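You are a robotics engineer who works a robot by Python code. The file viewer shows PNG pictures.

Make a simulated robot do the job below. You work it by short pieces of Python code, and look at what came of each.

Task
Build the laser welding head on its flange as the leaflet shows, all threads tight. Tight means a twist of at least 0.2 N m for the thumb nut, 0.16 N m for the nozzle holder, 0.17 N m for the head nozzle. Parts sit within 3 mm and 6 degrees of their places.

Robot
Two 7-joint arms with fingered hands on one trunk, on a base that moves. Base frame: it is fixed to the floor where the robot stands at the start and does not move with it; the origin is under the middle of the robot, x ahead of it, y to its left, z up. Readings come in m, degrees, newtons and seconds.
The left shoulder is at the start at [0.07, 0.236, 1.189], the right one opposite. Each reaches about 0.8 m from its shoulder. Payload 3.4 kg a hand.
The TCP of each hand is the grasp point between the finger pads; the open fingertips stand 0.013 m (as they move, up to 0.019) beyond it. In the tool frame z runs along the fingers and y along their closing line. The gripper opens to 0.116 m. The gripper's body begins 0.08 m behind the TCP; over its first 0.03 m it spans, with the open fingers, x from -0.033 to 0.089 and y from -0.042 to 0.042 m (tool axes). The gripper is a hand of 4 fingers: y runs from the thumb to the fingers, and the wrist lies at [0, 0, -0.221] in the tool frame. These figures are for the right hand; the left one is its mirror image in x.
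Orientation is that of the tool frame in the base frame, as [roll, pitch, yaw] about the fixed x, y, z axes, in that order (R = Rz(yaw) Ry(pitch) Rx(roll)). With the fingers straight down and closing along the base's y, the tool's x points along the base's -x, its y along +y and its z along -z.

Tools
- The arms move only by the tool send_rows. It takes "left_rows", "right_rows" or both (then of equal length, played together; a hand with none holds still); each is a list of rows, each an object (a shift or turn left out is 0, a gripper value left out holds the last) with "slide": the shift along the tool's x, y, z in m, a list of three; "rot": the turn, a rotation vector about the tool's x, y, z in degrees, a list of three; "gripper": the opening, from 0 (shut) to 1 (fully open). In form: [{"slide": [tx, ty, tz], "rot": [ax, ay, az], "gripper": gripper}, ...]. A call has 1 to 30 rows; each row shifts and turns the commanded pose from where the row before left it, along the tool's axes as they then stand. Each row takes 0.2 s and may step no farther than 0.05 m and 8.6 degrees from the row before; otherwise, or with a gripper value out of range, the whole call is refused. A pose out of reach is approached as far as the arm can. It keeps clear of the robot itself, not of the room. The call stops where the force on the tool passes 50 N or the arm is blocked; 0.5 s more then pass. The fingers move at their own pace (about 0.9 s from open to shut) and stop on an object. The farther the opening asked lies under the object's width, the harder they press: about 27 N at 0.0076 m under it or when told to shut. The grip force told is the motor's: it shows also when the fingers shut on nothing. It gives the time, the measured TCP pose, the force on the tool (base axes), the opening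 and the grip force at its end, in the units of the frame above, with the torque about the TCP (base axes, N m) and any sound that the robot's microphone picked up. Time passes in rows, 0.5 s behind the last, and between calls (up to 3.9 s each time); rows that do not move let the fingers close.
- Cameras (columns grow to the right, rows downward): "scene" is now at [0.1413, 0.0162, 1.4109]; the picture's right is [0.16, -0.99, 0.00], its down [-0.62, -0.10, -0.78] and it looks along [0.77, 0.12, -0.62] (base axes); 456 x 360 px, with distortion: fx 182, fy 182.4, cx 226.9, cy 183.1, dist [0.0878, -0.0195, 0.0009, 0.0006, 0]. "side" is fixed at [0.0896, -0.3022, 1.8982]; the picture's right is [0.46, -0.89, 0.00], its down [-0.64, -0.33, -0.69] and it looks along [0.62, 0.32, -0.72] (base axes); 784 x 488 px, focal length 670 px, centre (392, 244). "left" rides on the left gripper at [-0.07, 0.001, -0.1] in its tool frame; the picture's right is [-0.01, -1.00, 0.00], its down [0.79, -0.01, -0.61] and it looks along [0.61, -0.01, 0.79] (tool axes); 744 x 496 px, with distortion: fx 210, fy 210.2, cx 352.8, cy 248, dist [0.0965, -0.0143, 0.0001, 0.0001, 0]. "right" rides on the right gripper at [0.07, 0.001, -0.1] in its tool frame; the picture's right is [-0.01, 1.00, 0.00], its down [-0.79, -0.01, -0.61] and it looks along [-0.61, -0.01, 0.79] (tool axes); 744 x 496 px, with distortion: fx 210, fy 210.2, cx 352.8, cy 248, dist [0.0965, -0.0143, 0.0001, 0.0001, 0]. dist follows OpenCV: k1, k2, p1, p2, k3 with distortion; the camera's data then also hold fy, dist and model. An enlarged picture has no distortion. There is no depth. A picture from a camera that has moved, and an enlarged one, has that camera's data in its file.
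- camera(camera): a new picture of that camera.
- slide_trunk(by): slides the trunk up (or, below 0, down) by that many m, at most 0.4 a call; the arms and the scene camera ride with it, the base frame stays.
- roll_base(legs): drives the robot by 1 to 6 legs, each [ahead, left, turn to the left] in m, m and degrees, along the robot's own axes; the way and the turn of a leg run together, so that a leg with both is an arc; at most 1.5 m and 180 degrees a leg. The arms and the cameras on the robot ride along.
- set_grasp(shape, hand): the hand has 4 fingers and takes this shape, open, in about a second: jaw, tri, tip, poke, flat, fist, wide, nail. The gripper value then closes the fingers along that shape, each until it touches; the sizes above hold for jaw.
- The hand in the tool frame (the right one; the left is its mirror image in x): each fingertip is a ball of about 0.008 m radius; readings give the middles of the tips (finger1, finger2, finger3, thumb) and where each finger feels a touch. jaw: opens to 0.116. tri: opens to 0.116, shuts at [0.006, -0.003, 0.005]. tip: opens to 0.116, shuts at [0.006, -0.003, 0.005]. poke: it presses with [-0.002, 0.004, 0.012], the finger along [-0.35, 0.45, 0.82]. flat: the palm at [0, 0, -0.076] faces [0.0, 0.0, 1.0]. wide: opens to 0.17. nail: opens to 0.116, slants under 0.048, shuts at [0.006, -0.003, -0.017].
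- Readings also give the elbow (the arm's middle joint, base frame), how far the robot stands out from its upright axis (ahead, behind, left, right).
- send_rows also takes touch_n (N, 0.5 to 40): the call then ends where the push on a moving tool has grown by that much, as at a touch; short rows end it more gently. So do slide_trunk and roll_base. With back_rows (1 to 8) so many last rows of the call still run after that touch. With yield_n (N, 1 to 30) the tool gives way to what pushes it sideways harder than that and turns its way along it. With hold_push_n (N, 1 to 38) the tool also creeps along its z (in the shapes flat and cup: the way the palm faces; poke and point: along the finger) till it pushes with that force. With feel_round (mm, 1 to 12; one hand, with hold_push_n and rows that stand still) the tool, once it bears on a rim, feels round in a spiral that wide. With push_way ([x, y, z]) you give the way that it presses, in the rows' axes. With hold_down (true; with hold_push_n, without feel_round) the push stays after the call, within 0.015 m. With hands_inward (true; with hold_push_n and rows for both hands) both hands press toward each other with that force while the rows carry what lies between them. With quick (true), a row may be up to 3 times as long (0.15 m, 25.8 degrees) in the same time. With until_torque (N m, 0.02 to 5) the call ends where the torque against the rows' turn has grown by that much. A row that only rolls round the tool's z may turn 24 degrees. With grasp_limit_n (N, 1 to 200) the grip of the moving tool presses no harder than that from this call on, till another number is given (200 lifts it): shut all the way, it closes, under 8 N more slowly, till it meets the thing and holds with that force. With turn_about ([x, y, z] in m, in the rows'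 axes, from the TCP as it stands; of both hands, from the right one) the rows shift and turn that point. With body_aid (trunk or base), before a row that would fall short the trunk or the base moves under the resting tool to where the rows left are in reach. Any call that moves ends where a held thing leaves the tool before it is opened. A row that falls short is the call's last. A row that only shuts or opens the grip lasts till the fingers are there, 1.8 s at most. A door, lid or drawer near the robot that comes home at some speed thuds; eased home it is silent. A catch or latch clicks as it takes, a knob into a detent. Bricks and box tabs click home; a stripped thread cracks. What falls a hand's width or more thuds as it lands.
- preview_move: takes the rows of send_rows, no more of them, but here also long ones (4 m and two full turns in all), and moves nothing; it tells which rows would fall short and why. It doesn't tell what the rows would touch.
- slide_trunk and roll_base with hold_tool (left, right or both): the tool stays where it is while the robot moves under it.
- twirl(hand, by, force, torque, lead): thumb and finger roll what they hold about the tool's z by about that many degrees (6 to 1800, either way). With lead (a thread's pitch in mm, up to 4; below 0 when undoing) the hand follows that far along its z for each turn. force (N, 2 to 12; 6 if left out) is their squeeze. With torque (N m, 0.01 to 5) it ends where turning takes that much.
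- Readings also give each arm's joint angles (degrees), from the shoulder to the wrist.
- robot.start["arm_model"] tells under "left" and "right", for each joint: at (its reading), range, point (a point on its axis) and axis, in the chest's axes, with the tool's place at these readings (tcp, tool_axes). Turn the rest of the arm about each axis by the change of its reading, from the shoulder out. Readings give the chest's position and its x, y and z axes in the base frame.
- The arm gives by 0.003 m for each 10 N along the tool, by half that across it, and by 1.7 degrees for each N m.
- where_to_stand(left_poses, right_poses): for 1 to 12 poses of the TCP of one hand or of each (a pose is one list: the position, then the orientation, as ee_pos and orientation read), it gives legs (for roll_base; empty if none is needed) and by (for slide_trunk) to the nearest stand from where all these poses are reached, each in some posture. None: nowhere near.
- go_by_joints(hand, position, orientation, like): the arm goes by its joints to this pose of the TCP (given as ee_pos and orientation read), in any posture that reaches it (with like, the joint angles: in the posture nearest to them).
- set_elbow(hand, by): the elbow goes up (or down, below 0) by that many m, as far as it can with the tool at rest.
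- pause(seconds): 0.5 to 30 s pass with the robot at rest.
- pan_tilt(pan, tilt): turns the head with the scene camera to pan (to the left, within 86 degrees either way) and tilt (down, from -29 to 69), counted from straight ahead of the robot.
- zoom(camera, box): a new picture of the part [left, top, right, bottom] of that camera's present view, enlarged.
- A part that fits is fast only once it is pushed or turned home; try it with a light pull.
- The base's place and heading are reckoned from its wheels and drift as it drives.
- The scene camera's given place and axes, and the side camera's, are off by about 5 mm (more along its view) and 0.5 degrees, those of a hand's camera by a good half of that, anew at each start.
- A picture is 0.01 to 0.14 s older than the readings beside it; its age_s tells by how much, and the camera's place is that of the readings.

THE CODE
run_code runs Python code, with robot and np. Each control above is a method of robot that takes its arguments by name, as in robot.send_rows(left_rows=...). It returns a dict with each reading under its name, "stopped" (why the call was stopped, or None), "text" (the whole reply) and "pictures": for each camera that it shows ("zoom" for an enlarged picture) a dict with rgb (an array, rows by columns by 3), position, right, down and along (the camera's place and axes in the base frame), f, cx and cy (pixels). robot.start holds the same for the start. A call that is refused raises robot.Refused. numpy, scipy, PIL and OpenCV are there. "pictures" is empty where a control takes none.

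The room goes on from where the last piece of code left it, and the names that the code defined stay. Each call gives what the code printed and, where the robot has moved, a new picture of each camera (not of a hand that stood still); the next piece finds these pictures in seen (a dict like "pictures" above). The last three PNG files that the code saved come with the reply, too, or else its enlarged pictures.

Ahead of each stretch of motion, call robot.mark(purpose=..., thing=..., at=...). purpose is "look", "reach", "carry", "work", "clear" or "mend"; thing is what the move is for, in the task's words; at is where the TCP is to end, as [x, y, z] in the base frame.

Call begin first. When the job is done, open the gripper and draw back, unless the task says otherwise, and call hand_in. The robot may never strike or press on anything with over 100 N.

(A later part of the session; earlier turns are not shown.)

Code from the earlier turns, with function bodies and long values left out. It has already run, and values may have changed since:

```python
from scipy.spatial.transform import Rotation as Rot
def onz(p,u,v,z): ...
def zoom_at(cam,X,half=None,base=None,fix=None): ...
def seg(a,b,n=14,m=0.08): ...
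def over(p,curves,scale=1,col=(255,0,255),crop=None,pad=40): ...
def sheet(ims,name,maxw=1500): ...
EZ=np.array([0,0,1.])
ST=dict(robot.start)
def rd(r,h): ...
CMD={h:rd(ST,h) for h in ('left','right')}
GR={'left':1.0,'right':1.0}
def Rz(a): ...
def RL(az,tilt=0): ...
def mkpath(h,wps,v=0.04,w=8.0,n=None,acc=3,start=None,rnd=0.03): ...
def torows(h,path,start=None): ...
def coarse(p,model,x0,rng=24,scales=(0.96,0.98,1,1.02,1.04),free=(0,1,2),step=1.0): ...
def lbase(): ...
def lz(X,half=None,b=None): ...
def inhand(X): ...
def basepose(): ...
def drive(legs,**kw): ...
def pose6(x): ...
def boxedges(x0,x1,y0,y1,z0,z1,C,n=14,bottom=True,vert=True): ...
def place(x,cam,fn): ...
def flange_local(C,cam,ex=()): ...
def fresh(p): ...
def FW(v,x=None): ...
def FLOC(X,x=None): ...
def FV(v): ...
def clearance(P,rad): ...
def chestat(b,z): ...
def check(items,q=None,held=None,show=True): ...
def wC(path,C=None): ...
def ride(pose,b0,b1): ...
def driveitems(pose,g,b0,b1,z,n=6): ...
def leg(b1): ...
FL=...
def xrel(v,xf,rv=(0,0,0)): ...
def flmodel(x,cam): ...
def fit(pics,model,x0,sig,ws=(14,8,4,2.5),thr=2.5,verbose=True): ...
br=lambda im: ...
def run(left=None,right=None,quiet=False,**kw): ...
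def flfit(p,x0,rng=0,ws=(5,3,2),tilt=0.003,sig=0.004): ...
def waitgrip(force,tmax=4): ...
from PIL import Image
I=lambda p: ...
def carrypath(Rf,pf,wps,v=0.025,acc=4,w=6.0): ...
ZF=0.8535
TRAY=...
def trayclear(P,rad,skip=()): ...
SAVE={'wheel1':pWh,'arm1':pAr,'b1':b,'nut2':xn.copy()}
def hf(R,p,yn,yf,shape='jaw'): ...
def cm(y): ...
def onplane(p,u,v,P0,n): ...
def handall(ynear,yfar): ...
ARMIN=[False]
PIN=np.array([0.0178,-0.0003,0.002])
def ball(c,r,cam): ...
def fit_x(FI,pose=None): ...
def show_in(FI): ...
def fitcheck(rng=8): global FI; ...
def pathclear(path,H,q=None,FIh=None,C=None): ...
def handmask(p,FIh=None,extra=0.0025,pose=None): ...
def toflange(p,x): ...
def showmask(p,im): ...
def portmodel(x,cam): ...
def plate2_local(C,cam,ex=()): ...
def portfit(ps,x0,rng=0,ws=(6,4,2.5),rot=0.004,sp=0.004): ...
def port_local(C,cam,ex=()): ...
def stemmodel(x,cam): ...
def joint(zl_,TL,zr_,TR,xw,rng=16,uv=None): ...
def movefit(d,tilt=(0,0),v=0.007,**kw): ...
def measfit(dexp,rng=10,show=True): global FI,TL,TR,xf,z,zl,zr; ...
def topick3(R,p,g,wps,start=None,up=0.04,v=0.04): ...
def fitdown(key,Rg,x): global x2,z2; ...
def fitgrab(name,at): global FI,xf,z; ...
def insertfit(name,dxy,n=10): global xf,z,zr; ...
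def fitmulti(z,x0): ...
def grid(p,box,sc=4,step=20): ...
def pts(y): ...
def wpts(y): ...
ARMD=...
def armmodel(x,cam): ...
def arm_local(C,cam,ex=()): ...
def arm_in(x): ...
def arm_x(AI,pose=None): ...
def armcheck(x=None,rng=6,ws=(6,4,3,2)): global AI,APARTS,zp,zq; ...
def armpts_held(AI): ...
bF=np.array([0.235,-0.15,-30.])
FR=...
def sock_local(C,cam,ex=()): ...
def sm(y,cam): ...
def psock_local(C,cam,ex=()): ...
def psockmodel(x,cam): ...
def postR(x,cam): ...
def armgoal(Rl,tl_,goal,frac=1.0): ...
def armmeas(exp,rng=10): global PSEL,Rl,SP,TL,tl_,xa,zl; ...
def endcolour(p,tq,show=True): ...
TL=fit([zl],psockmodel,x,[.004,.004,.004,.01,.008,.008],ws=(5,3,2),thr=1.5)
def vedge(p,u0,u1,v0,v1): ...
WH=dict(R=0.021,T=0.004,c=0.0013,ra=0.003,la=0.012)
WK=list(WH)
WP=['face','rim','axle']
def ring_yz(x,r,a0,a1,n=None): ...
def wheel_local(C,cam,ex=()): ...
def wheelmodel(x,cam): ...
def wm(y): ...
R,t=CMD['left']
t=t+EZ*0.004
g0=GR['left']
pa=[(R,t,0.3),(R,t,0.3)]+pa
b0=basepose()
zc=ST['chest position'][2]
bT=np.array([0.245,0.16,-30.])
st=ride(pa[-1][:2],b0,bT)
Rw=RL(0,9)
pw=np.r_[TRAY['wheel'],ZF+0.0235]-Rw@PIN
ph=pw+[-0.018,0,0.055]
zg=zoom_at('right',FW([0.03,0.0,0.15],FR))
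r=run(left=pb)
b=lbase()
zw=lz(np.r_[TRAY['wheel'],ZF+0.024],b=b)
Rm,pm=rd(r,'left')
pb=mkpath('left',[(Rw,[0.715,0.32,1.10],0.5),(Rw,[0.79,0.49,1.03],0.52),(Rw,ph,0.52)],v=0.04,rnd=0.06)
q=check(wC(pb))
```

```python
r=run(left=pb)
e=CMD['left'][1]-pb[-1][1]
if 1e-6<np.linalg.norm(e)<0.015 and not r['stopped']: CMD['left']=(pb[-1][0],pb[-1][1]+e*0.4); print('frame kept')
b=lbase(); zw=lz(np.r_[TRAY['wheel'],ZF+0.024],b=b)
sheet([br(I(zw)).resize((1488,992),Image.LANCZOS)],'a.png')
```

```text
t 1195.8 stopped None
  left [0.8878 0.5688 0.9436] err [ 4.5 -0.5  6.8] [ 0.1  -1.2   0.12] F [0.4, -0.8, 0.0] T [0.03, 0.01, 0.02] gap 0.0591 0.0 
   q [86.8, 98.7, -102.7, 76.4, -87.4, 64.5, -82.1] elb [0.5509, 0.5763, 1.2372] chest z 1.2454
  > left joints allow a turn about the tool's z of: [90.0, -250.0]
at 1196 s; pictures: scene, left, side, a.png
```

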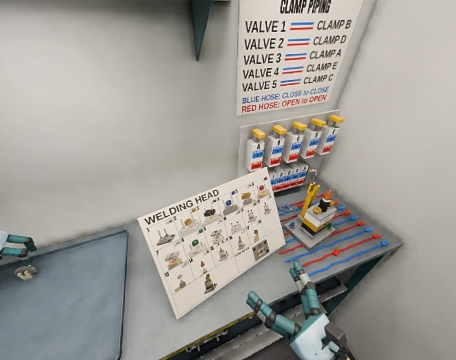

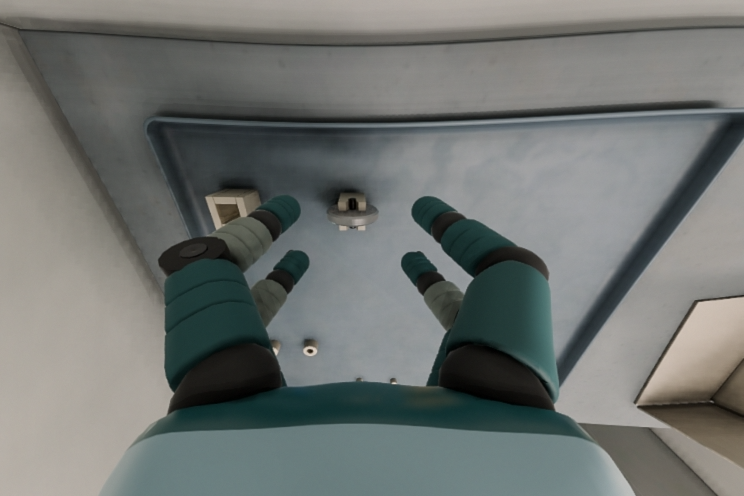

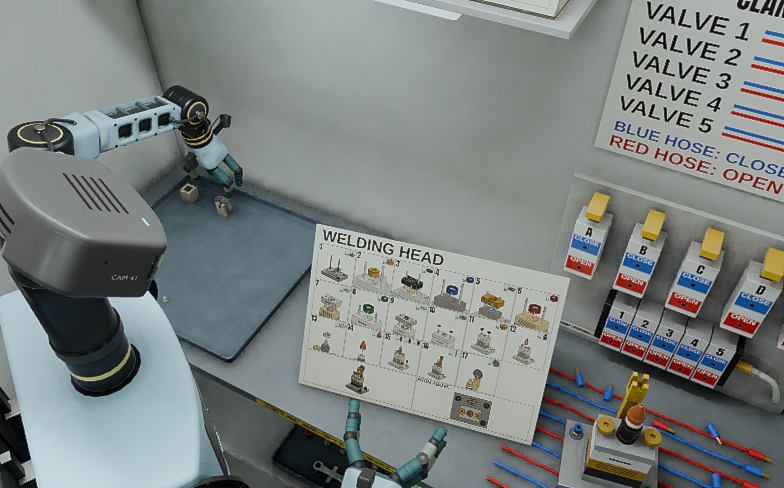

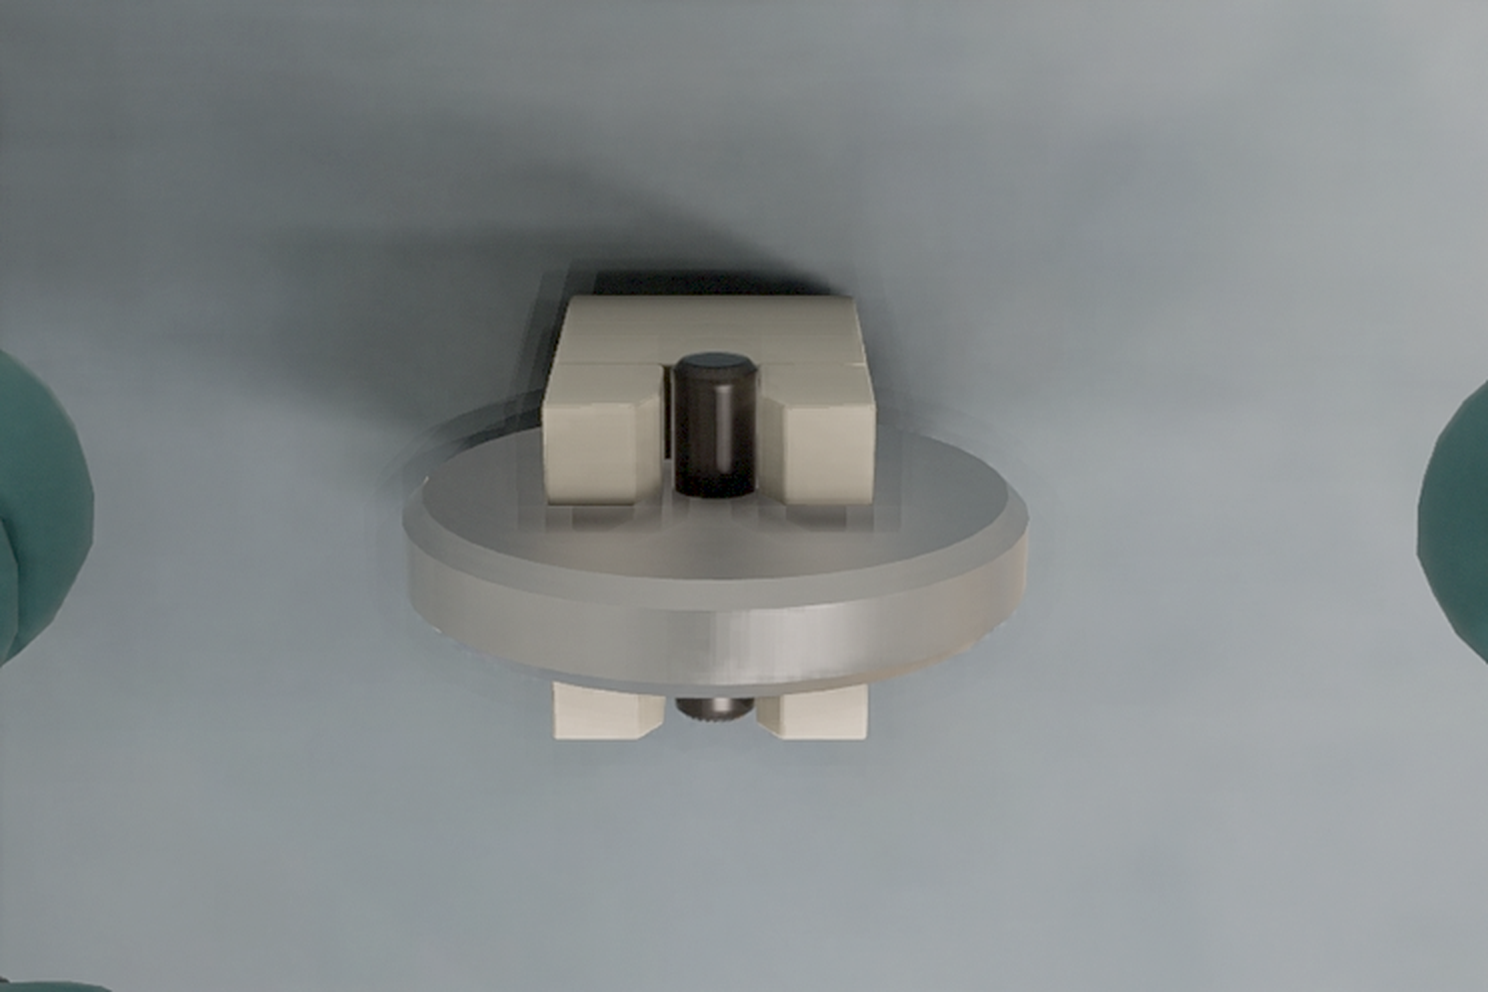

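```python
def stand_local(C,cam,ex=()):
    D=ARMD; fx,fy,gx=D['fx'],D['fy'],D['gx']; H=0.0326; yi=0.0055; o=[]
    for sy in (1,-1):
        o+=[seg((fx,sy*yi,H),(fx,sy*fy,H),6,0.15),seg((gx,sy*yi,H),(gx,sy*fy,H),6,0.15),seg((gx,sy*fy,H),(fx,sy*fy,H),8,0.15),seg((fx,sy*fy,0),(fx,sy*fy,H),12)]
        if 'farprong' in WP: o+=[seg((-fx,sy*yi,H),(-fx,sy*fy,H),6,0.15),seg((-fx,sy*fy,H),(-fx+0.003,sy*fy,H),5,0.15)]
    return o+[seg((fx,-fy,0),(fx,fy,0),14)]
def standmodel(x,cam): return place(x,cam,stand_local)
WP=['farprong']
X=onz(zw,355,285,0.850+0.0326); x0=np.r_[X[:2]-[0.0006,0],0.850,0,-0.002,0.02]
x=coarse(fresh(zw),standmodel,x0,rng=20,scales=(0.96,0.98,1,1.02,1.04)); xs=fit([zw],standmodel,x,[.003,.003,.004,.03,.004,.004],ws=(6,4,3,2),thr=1.5); print(xs[:3]*1000,np.degrees(xs[3:]))
Rs,ts=pose6(xs); c=ts+Rs@[0,-0.0004,0.0243]
WP=['face','rim','axle']; WARC=[(-112,112)]
xw=np.r_[c,xs[3:6],[WH[k] for k in WK]]
xw=fit([fresh(zw)],wheelmodel,xw,[.001,.001,.0003,.02,0,.005,.001,.0005,.0005,.0003,0],ws=(8,5,3,2),thr=1.0); print(xw*1000,np.degrees(xw[3:6]),'centre in stand',Rs.T@(xw[:3]-ts)*1000)
cw=wheelmodel(xw,fresh(zw)); WP=['farprong']
sheet([br(over(zw,cw+standmodel(xs,fresh(zw)),scale=3,crop=True))],'a.png')
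print('bench edge',[np.round(onplane(b,u,v,ts-EZ*0.0015,Rs[:,2])-ts,4) for u,v in ((250,44),(355,45),(450,43))])
```

```text
fit: inl 96/100 med 0.17 px
[879.2734 571.0847 851.275 ] [ 0.6825 -0.3951  1.2518]
  fit: inl 105/108 med 0.08 px
[879.7311 570.9205 875.5693   8.1156  -6.8953  23.8489  21.6898   3.9596   1.4848   2.7385  12.    ] [ 0.465  -0.3951  1.3664] centre in stand [-0.0751 -0.3372 24.2967]
bench edge [array([ 0.1065,  0.0692, -0.0043]), array([ 0.1077, -0.001 , -0.0038]), array([ 0.1079, -0.0643, -0.0034])]
at 1196 s; pictures: a.png
```

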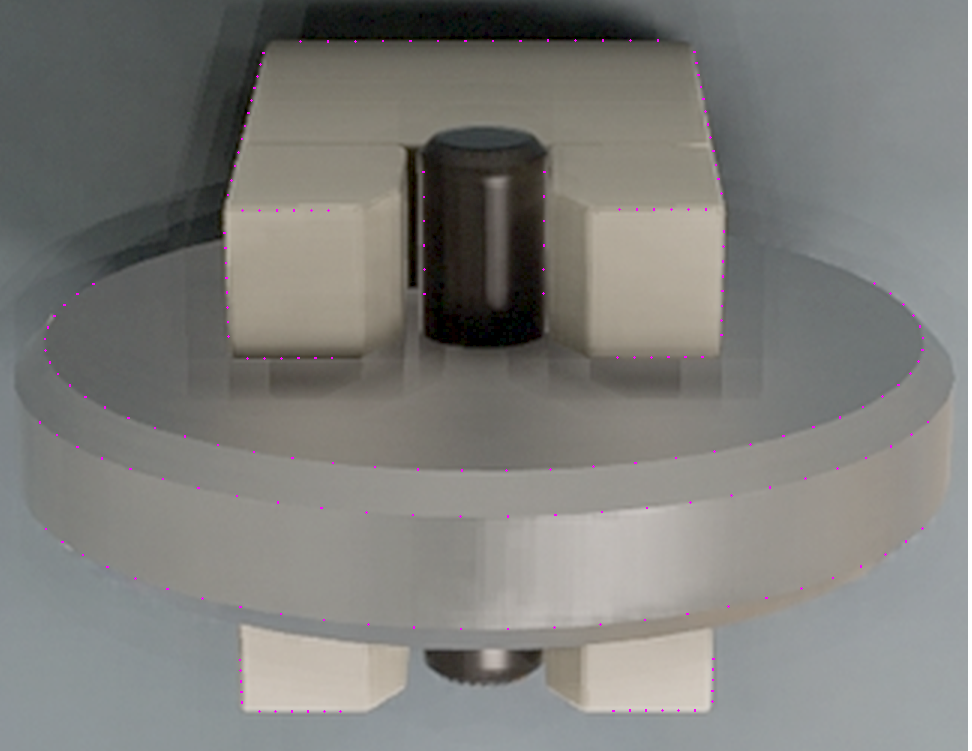

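```python
WH.update(R=0.02169,T=0.00396,c=0.00148,ra=0.00274)
R,t=CMD['left']; pl=Rs.T@(t+R@PIN-xw[:3]); d=Rz(0.6)@(np.array([0,0,-0.0005])-pl); print(pl*1000)
M=Rot.from_rotvec(np.radians([-0.3,1.8,0.5])).as_matrix(); R2=M@R; tg=t+R@PIN+d-R2@PIN; print(tg,np.degrees(np.arccos(-R2[2,2])))
pa=mkpath('left',[(R2,tg+[-0.004,0,0.022],0.5),(R2,tg,0.46)],v=0.012,rnd=0.012)
r=run(left=pa)
c=t+R@PIN+d+[0,0,0.0005]
b=lbase(); zw=lz(c,b=b); WP=['face','rim','axle']; WARC=[(-100,100)]
x=coarse(fresh(zw),wheelmodel,np.r_[c,xw[3:6]],rng=30,scales=(0.97,0.985,1,1.015,1.03)); xw2=fit([zw],wheelmodel,x,[.003,.003,.003,.02,0,.008],ws=(6,4,3,2),thr=1.0); print(xw2[:3]*1000,np.degrees(xw2[3:]),'in hand',inhand(xw2[:3])*1000)
R,t=CMD['left']; cs=[]
for tip in ST['left_fingertips']: cs.append(ball(t+R@(np.array(tip)-[0.0012,0.0002,0.0025]),0.008,zw))
sheet([br(over(zw,wheelmodel(xw2,zw)+cs,scale=2))],'a.png')
```

```text
[-14.9825  -2.1448  56.1033]
[0.8984 0.5718 0.8796] 7.204590491170611
t 1198.4 stopped None
  left [0.9019 0.5726 0.8856] err [3.5 0.8 6. ] [ 0.1  -1.   -0.03] F [-0.5, -0.7, 0.0] T [-0.02, 0.0, 0.0] gap 0.0525 0.1 
   q [80.1, 87.9, -110.0, 62.2, -75.6, 55.2, -88.2] elb [0.5929, 0.5499, 1.2336] chest z 1.2505
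  > left joints allow a turn about the tool's z of: [80.0, -260.0]
  fit: inl 98/104 med 0.15 px
[881.2673 570.9821 875.4071] [ 0.548  -0.3951  1.1699] in hand [17.496  -0.6222  2.0295]
at 1198 s; pictures: scene, left, side, a.png
```

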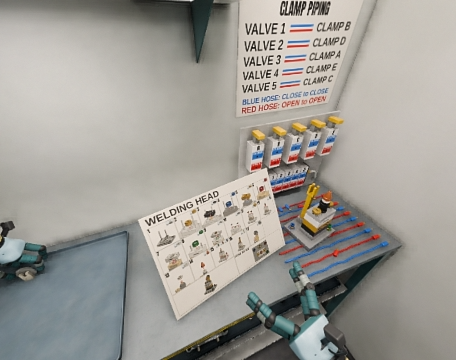

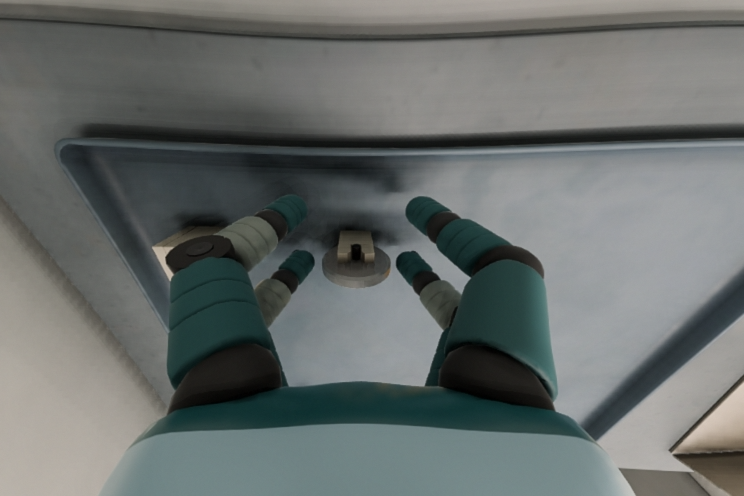

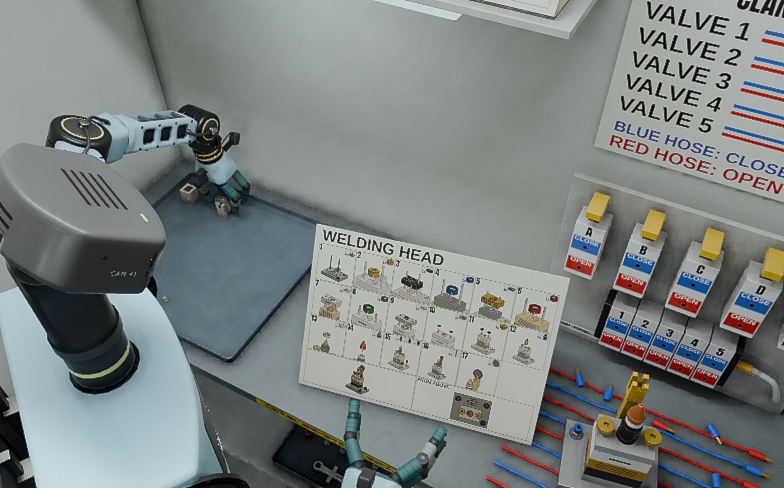

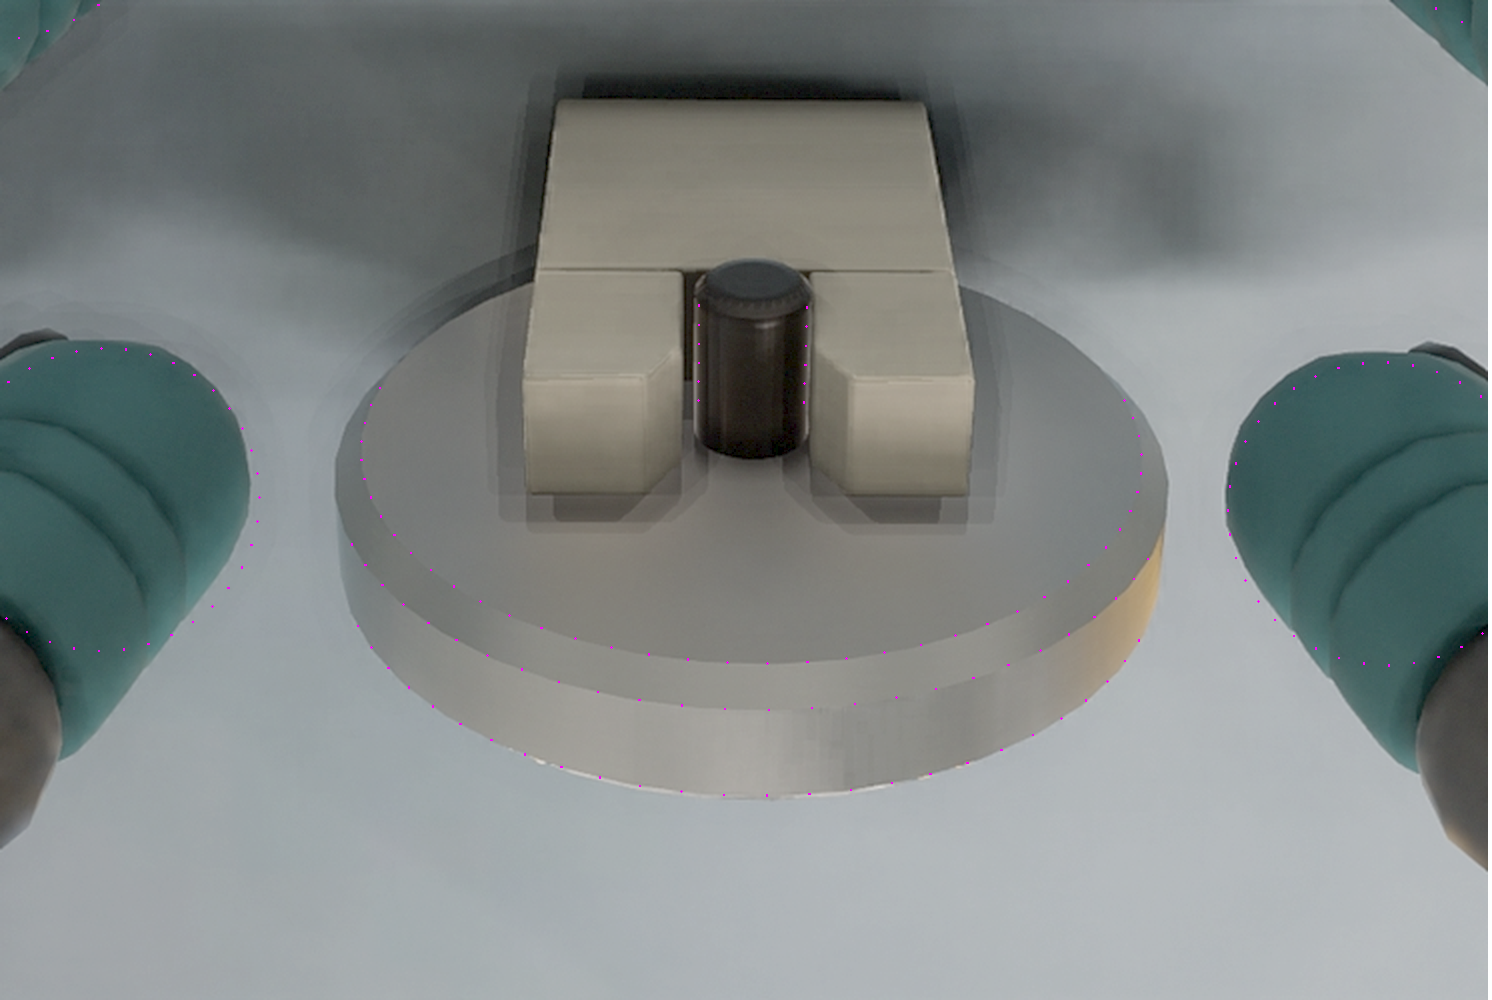

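```python
R,t=CMD['left']; t1=t+R@np.array([-0.0002,-0.0003,0.0003])
r=run(left=[(R,t1,0.40),(R,t1,0.0)]+[(R,t1,0.0)]*7,grasp_limit_n=8)
waitgrip(8)
zw=lz(xw2[:3]); x=coarse(fresh(zw),wheelmodel,xw2,rng=8,scales=(0.99,1,1.01)); xw3=fit([zw],wheelmodel,x,[.002,.002,.002,.02,0,.02],ws=(5,3,2),thr=1.0); print(xw3[:3]*1000,np.degrees(xw3[3:]),'in hand',inhand(xw3[:3])*1000)
sheet([br(over(zw,wheelmodel(xw3,zw)))],'a.png')
```

```text
t 1205.4 stopped None
  left [0.902  0.5727 0.8855] err [3.4 1.2 6.2] [ 0.1  -1.   -0.03] F [-0.9, 0.2, -0.2] T [0.04, 0.02, 0.04] gap 0.0101 8.6 
   q [80.1, 87.9, -110.0, 62.3, -75.6, 55.2, -88.1] elb [0.5929, 0.5499, 1.2336] chest z 1.2505
  > left joints allow a turn about the tool's z of: [80.0, -260.0]
  grip 8.6 waited 0 [[-0.0189, 0.0054, 0.0056], [0.0194, 0.0271, 0.0042], [0.0191, -0.028, 0.0047], [-0.0186, -0.0051, 0.004]] [None, [0.0187, 0.021, 0.0035], [0.0191, -0.0221, 0.0049], None]
  fit: inl 95/104 med 0.16 px
[881.5062 571.0973 875.3125] [ 0.4702 -0.3951  1.1659] in hand [17.4698 -0.2086  1.8529]
at 1207 s; pictures: scene, left, side, a.png
```

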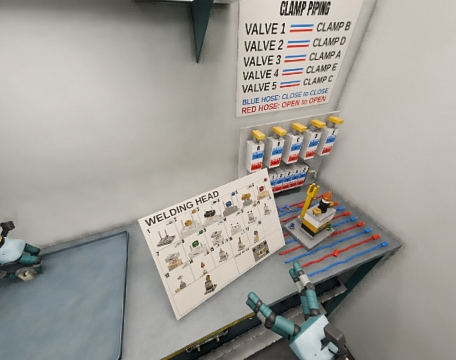

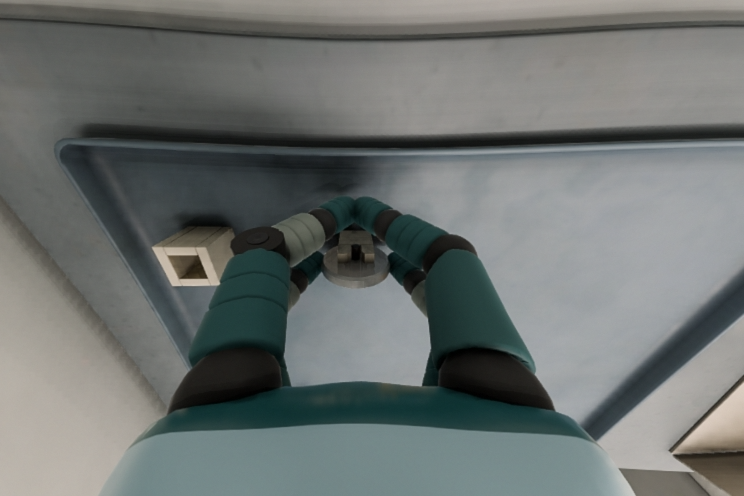

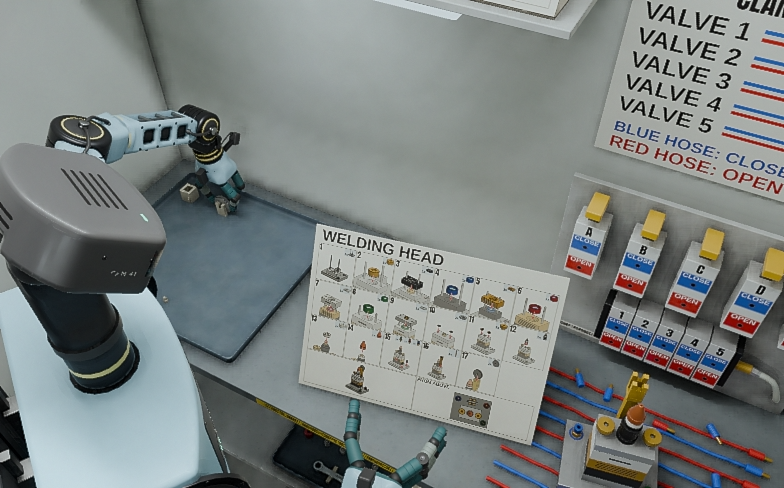

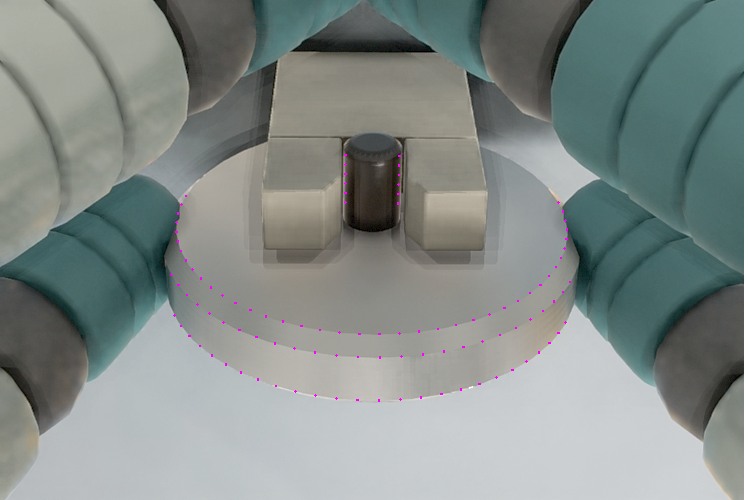

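```python
WI=arm_in(xw3)
def wheelcheck(rng=6):
    global WI,zw,WP,WARC
    x=arm_x(WI); zw=lz(x[:3]); WP=['face','rim','axle']; WARC=[(-75,75),(105,255)]
    x0=x.copy(); x=coarse(fresh(zw),wheelmodel,x,rng=rng,scales=(0.99,1,1.01)); x=fit([zw],wheelmodel,x,[.002,.002,.002,.02,0,.04],ws=(8,5,3,2),thr=1.0); WI=arm_in(x); a=WI[0][:,0]
    print('  wheel in hand',np.round(WI[1]*1000,2),'axle pitch %.2f yaw %.2f'%(np.degrees(np.arctan2(-a[2],-a[0])),np.degrees(np.arcsin(a[1]))),ST['left_touch']); return x
R,t=CMD['left']
robot.mark(purpose='carry',thing='grey wheel',at=[0.755,-0.36,1.055])
pa=mkpath('left',[(R,t+EZ*0.035),(R,t+[-0.005,-0.002,0.047])],v=0.008,rnd=0.004)
r=run(left=pa+[pa[-1]]*2); print(r.get('left_mean force'))
xw=wheelcheck()
sheet([br(over(zw,wheelmodel(xw,zw)))],'a.png')
```

```text
t 1210.2 stopped None
  left [0.8976 0.5718 0.9329] err [4.  2.3 6.6] [ 0.1  -1.   -0.03] F [0.1, 0.6, -1.5] T [0.01, -0.04, 0.0] gap 0.01 8.6 
   q [84.2, 93.7, -103.5, 69.3, -83.4, 63.7, -84.6] elb [0.5722, 0.5646, 1.2449] chest z 1.2505
  > left joints allow a turn about the tool's z of: [80.0, -250.0]
[-0.57, -0.29, -0.6]
  fit: inl 106/124 med 0.13 px
  wheel in hand [17.59 -0.37  2.11] axle pitch -8.16 yaw -0.06 [None, [0.0192, 0.0216, 0.0045], [0.0193, -0.0222, 0.0051], None]
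at 1212 s; pictures: scene, left, side, a.png
```

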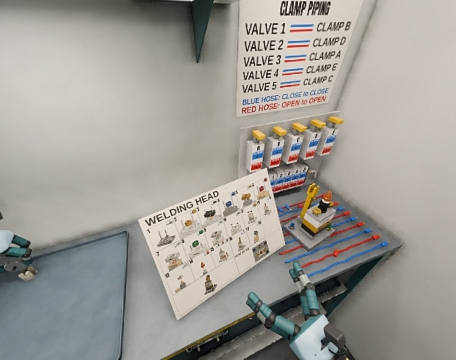

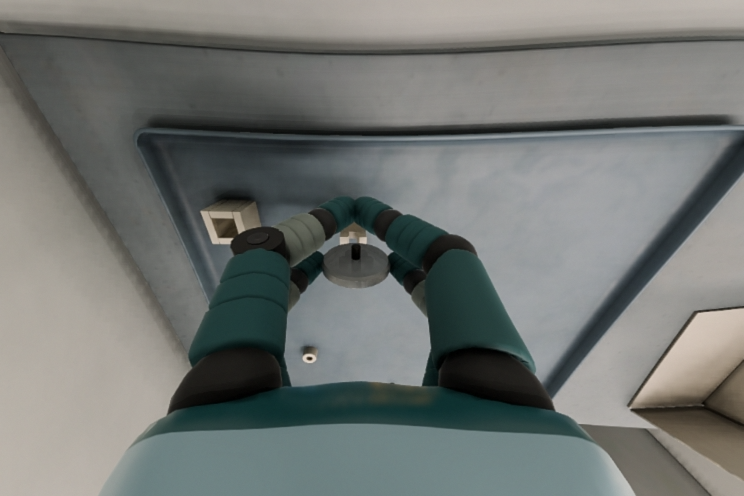

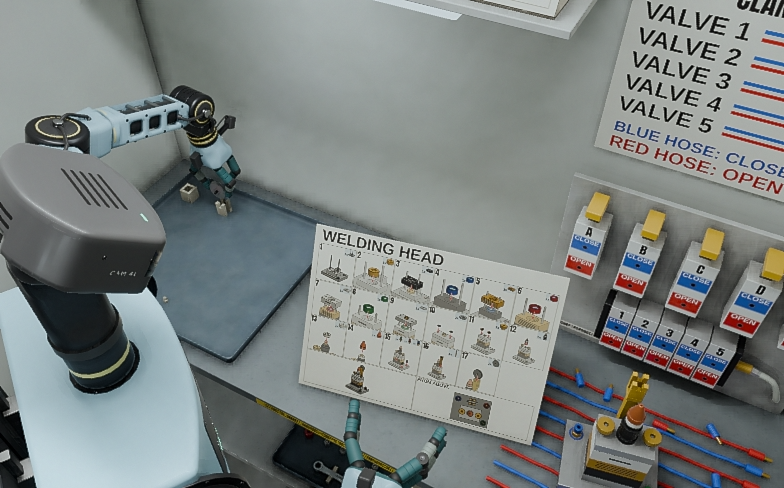

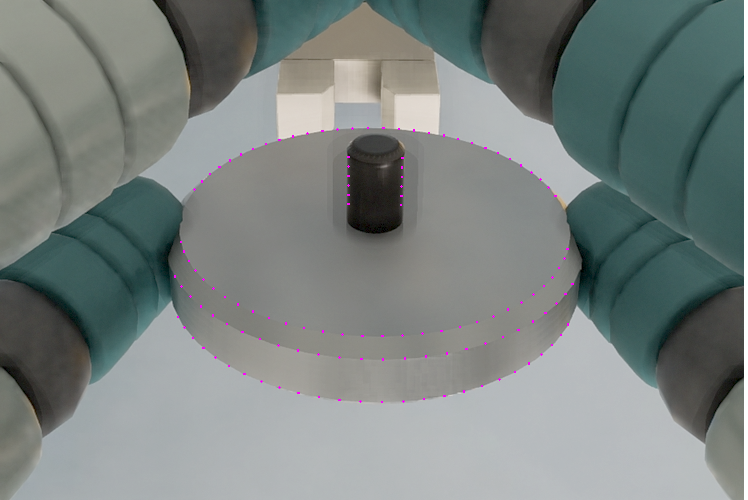

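```python
t0=CMD['left'][1]; TRAY.pop('wheel',None)
pc=carrypath(RL(11,7),[0.635,-0.255,1.14],[t0+[-.04,-.015,.04],[0.75,0.43,1.08],[0.695,0.29,1.145],[0.67,0.17,1.15]],v=0.026)
print(len(pc),pc[-1][1]); q=check(wC(pc)); q=check(driveitems(pc[-1][:2],0.0,basepose(),bF,ST['chest position'][2],n=12),q)
w=min(clearance(np.array([p_+R_@WI[1]]),0.024)['leaflet'] for R_,p_,g_ in pc); print(w)
print(robot.preview_move(left_rows=torows('left',pc[:30]))['text'][:300])
```

```text
30 [0.645  0.0563 1.14  ]
n 30 ik err 0.0 dq 7 qmin [  84.   37. -104.   70.  -93.   64.  -84.] qmax [ 98. 115. -70. 136. -78. 108.  30.] end [ 98.  37. -78. 115. -83. 106.  30.] 
   {'hand-wallB': (0.02, 0)}
n 12 ik err 0.0 dq 1 qmin [ 98.  37. -78. 115. -83. 106.  29.] qmax [ 98.  37. -78. 115. -83. 106.  29.] end [ 98.  37. -78. 115. -83. 106.  29.] 
   {}
0.06773671657662808
every row is in reach
left fingertips at the last pose, as now bent (base frame): [[0.663, 0.066, 1.137], [0.622, 0.079, 1.133], [0.633, 0.025, 1.132], [0.665, 0.055, 1.138]]
at 1214 s; pictures: scene, side
```

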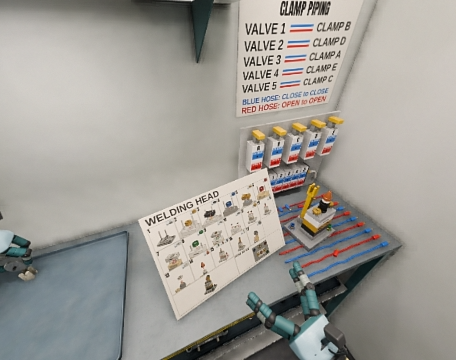

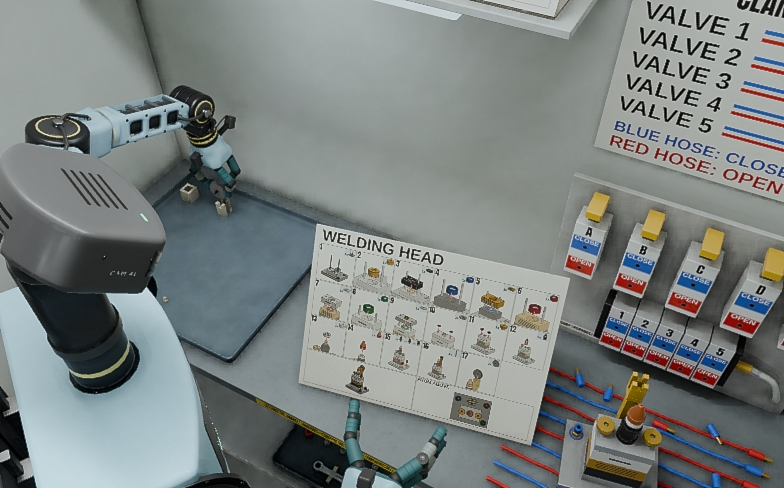

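```python
W0=WI[1].copy()
r=run(left=pc[:13],quiet=True); xw=wheelcheck()
if np.linalg.norm(WI[1]-W0)<0.0015:
    r=run(left=pc[13:]); xw=wheelcheck()
    if np.linalg.norm(WI[1]-W0)<0.003:
        drive([leg(bF)])
        zr=zoom_at('right',FW([0,0,0.047],FR),half=90); FR=flfit(zr,FR,rng=40)
        xw=wheelcheck()
        b=lbase(); zl=lz(FW([0.04,0.0,0.09],FR),half=124,b=b)
        sheet([br(over(zw,wheelmodel(xw,zw))),over(zr,flmodel(FR,zr)),I(zl)],'a.png')
```

```text
fit: inl 104/124 med 0.16 px
  wheel in hand [17.51 -0.41  2.2 ] axle pitch -8.00 yaw -0.05 [None, [0.0188, 0.0205, 0.0036], [0.0189, -0.0217, 0.0057], None]
t 1225.5 stopped None
  left [0.6446 0.0562 1.1389] err [-0.4 -0.1 -1.1] [ 0.44 -1.24  0.23] F [-0.3, -0.1, -0.5] T [0.02, -0.02, -0.02] gap 0.01 8.2 
   q [102.0, 37.0, -82.6, 116.5, -81.7, 103.1, 31.2] elb [0.6948, 0.3382, 1.3088] chest z 1.2536
  > left joints allow a turn about the tool's z of: [200.0, -140.0]
  fit: inl 110/124 med 0.16 px
  wheel in hand [17.43 -0.44  2.45] axle pitch -7.80 yaw -0.07 [None, [0.019, 0.0207, 0.004], [0.0197, -0.0227, 0.0053], None]
t 1230.2 stopped None
  left [ 0.6383 -0.2515  1.1407] err [0. 0. 0.] [ 0.24 -1.18  0.05] F [-0.1, 0.1, -1.2] T [0.01, -0.04, 0.01] gap 0.01 8.1 
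   q [102.0, 37.1, -82.5, 116.6, -81.7, 103.1, 31.2] elb [0.6888, 0.033, 1.3058] chest z 1.2536
  base [0.2441, -0.1529, -29.7] out [0.462, 0.263, 0.441, 0.462] [0.2408, -0.1496, 1.2536] -29.73
  flange [ 695.6279 -366.1899  891.3211] [12.3597  0.0358 -0.334 ] top [0.2799 0.031 ] sc 0.64
  fit: inl 113/124 med 0.14 px
  wheel in hand [17.4  -0.44  2.43] axle pitch -7.81 yaw -0.07 [None, [0.0193, 0.0204, 0.0042], [0.0189, -0.0223, 0.005], None]
at 1236 s; pictures: scene, right, left, side, a.png
```

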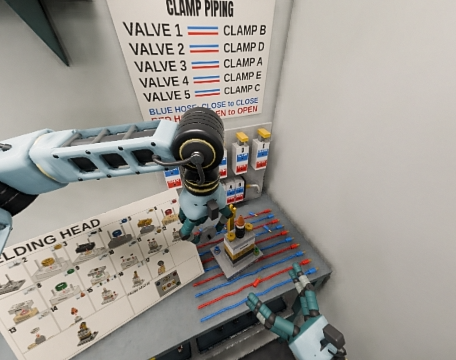

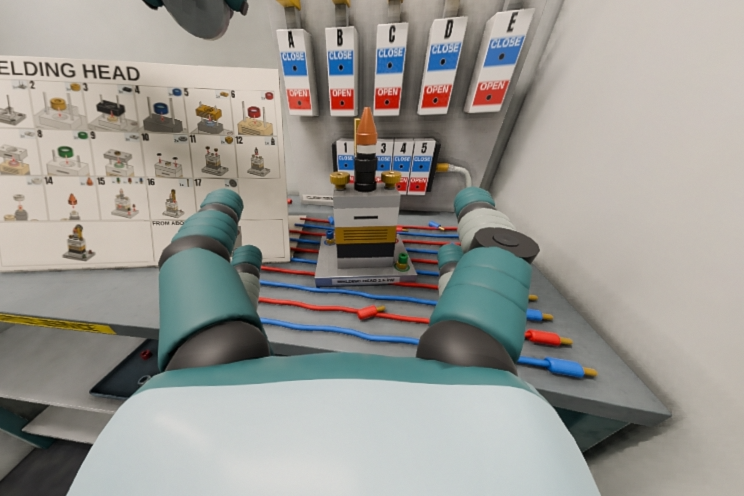

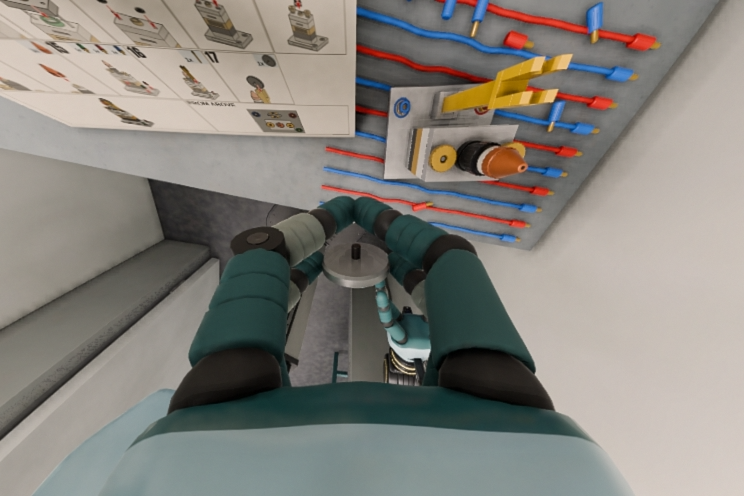

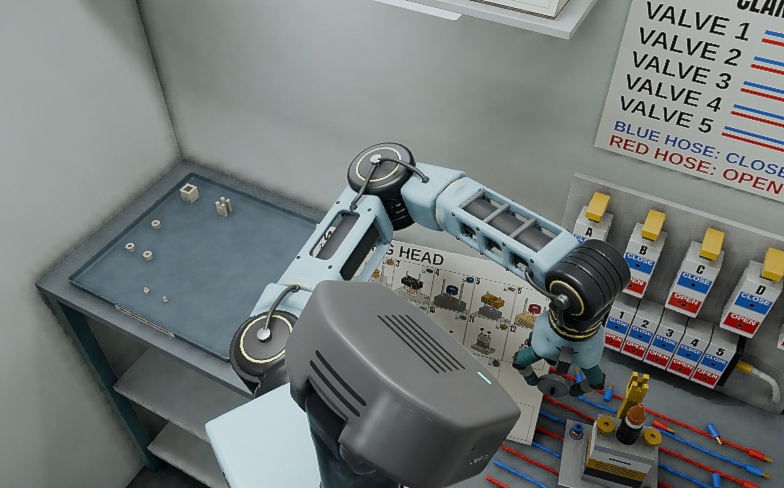

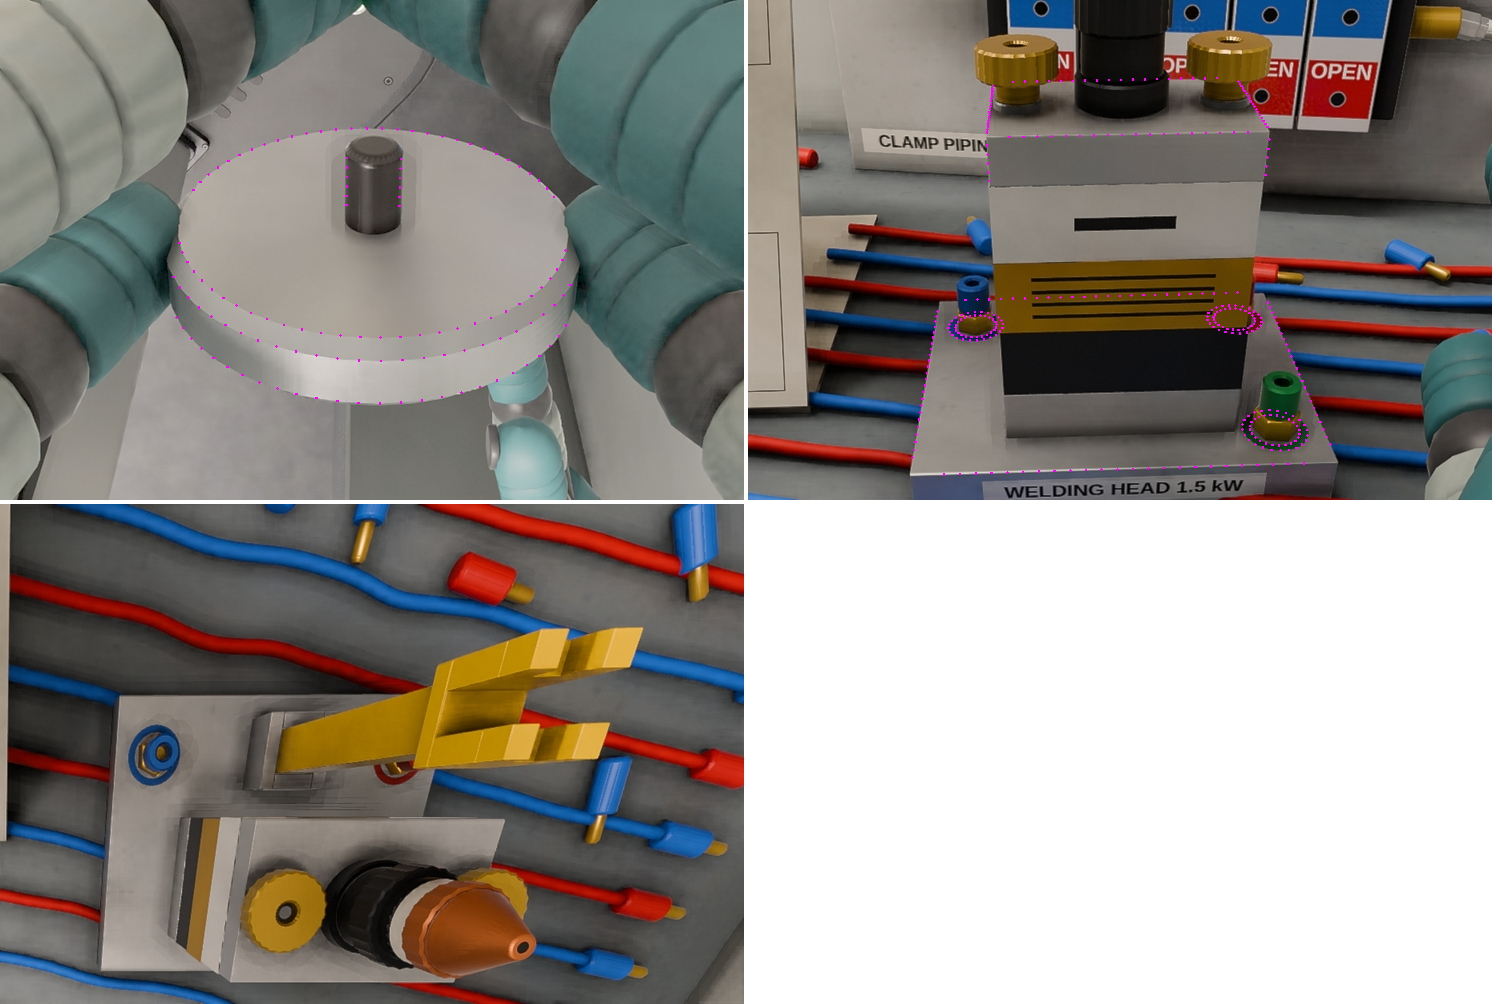

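```python
def fork_local(C,cam,ex=()):
    D=ARMD; fx,fy,gx,H=D['fx'],D['fy'],D['gx'],0.0; yi=0.0055; o=[]
    for sx in FSX:
        for sy in (1,-1):
            o+=[seg((sx*fx,sy*yi,H),(sx*fx,sy*fy,H),6,0.15),seg((sx*gx,sy*yi,H),(sx*gx,sy*fy,H),6,0.15),seg((sx*gx,sy*fy,H),(sx*fx,sy*fy,H),7,0.15)]
            if FV: o+=[seg((sx*fx,sy*fy,-0.002),(sx*fx,sy*fy,-0.03),10)] if (sx>0 or sy*C[1]>fy) else []
    return o
FSX=(1,-1); FV=True
def forkmodel(x,cam): return place(x,cam,fork_local)
def fl2_local(C,cam,ex=()):
    f=flange_local(C,cam); return [f[i] for i in (0,1,3,4)]+boxedges(-0.027,0.027,-0.042,0.042,0.08,0.094,C,bottom=False,vert=False)
def fl2model(x,cam): return place(x,cam,fl2_local)
x0=FR[:6]+[-0.007,-0.006,0,0,0,0.018]; x0[4]=-0.005
x=coarse(fresh(zl),fl2model,x0,rng=24,scales=(0.98,1,1.02)); TL=fit([zl],fl2model,x,[.004,.004,.004,.01,.008,.008],ws=(6,4,3,2),thr=1.5); print(TL[:3]*1000,np.degrees(TL[3:]))
zk=lz(FW([0.052,0,0.16],TL)+[0.003,0,0],b=b); xk=xrel([0.052,0,0.169],TL)
xk=coarse(fresh(zk),forkmodel,xk,rng=20,scales=(0.98,1,1.02)); xk=fit([zk],forkmodel,xk,[.002,.002,.002,.01,.003,.003],ws=(6,4,3,2),thr=1.5); print('fork top in flange',FLOC(xk[:3],TL)*1000,np.degrees(xk[3:]-TL[3:]))
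sheet([over(zl,fl2model(TL,fresh(zl))),over(zk,forkmodel(xk,zk))],'a.png')
yawF=np.degrees(TL[3]); FL[:4]=TL[:4]
Rk,tk=pose6(np.r_[xk[:3],TL[3:6]]); Rq,tq=pose6(xw); Rl,tl_=Rk.T@Rq,Rk.T@(tq-tk); print('wheel vs fork',tl_*1000,np.degrees(Rot.from_matrix(Rl).as_rotvec()))
def wheelgoal(Rl,tl_,goal,frac=1.0,roll=0.0):
    R,t=CMD['left']; Z=Rz(yawF); rv=-Rot.from_matrix(Rl).as_rotvec()*frac; rv[0]=roll; M=Z@Rot.from_rotvec(rv).as_matrix()@Z.T; R2=M@R
    return R2,t+R@WI[1]+Z@(np.array(goal)-tl_)-R2@WI[1]
pa=mkpath('left',[wheelgoal(Rl,tl_,w,f) for w,f in (((-0.008,0.02,0.056),1),((0,0,0.028),1))],v=0.018,rnd=0.025,acc=4)
ext=[(pa[-1][0],pa[-1][1]-EZ*h,0) for h in (0.018,0.036)]
ARMIN[0]=False; q=pathclear(pa+ext,handall([0.006],[0.028])); ARMIN[0]=True; print(pa[-1][1])
```

```text
fit: inl 121/152 med 0.21 px
[ 686.339  -371.7318  891.4144] [12.0445 -0.2834  1.3397]
  fit: inl 67/106 med 0.51 px
fork top in flange [ 51.2623   2.2745 172.0837] [0.6917 0.0578 0.0138]
wheel vs fork [-95.8504 123.8626  72.319 ] [ 0.1928 -0.5279 -0.668 ]
16 ik 0.0 [ 93.  19. -90.  74. -93.  92.   7.] {'valves': (36.1, 13)}
[ 0.7579 -0.3524  1.0962]
at 1238 s; pictures: a.png
```

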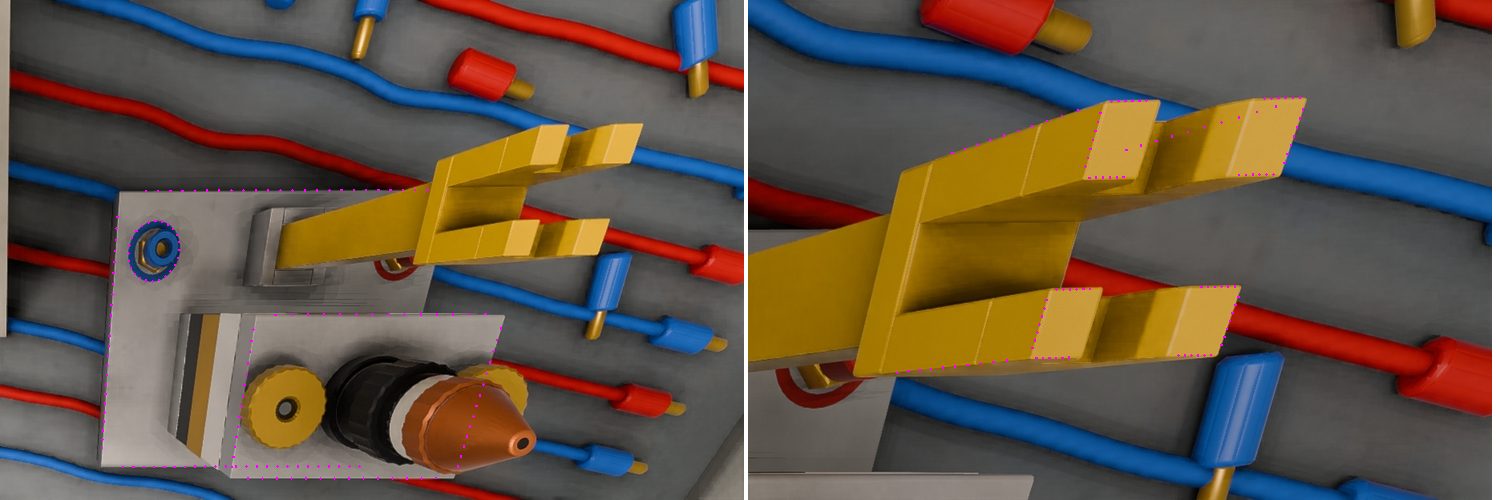

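```python
xk=xrel([0.052,0,0.1695],TL); Rk,tk=pose6(xk); Rl,tl_=Rk.T@Rq,Rk.T@(tq-tk)
pa=mkpath('left',[wheelgoal(Rl,tl_,w,f) for w,f in (((-0.008,0.02,0.056),1),((0,0,0.0285),1))],v=0.018,rnd=0.025,acc=4)
robot.mark(purpose='carry',thing='grey wheel',at=[float(a) for a in pa[-1][1]-EZ*0.036])
r=run(left=pa)
xw=wheelcheck(rng=3); b=lbase(); zk=lz(xw[:3]-EZ*0.02,b=b); zl=lz(xw[:3]-EZ*0.05,half=150,b=b); zr=zoom_at('right',FW([0.052,0,0.178],FR))
sheet([br(I(zk)),I(zl),I(zr)],'a.png')
```

```text
t 1241.4 stopped None
  left [ 0.761  -0.3547  1.0948] err [ 1.9 -0.2  0.7] [ 0.34 -1.08 -0.  ] F [0.7, -1.2, -0.7] T [0.0, 0.0, 0.01] gap 0.01 7.8 
   q [98.5, 18.1, -91.2, 73.8, -90.2, 94.7, 7.0] elb [0.674, -0.058, 1.2924] chest z 1.2525
  > left joints allow a turn about the tool's z of: [170.0, -160.0]
  fit: inl 119/124 med 0.17 px
  wheel in hand [17.48 -0.45  2.61] axle pitch -7.67 yaw -0.09 [None, [0.0193, 0.0202, 0.0035], [0.0197, -0.0214, 0.0049], None]
at 1246 s; pictures: scene, left, side, a.png
```

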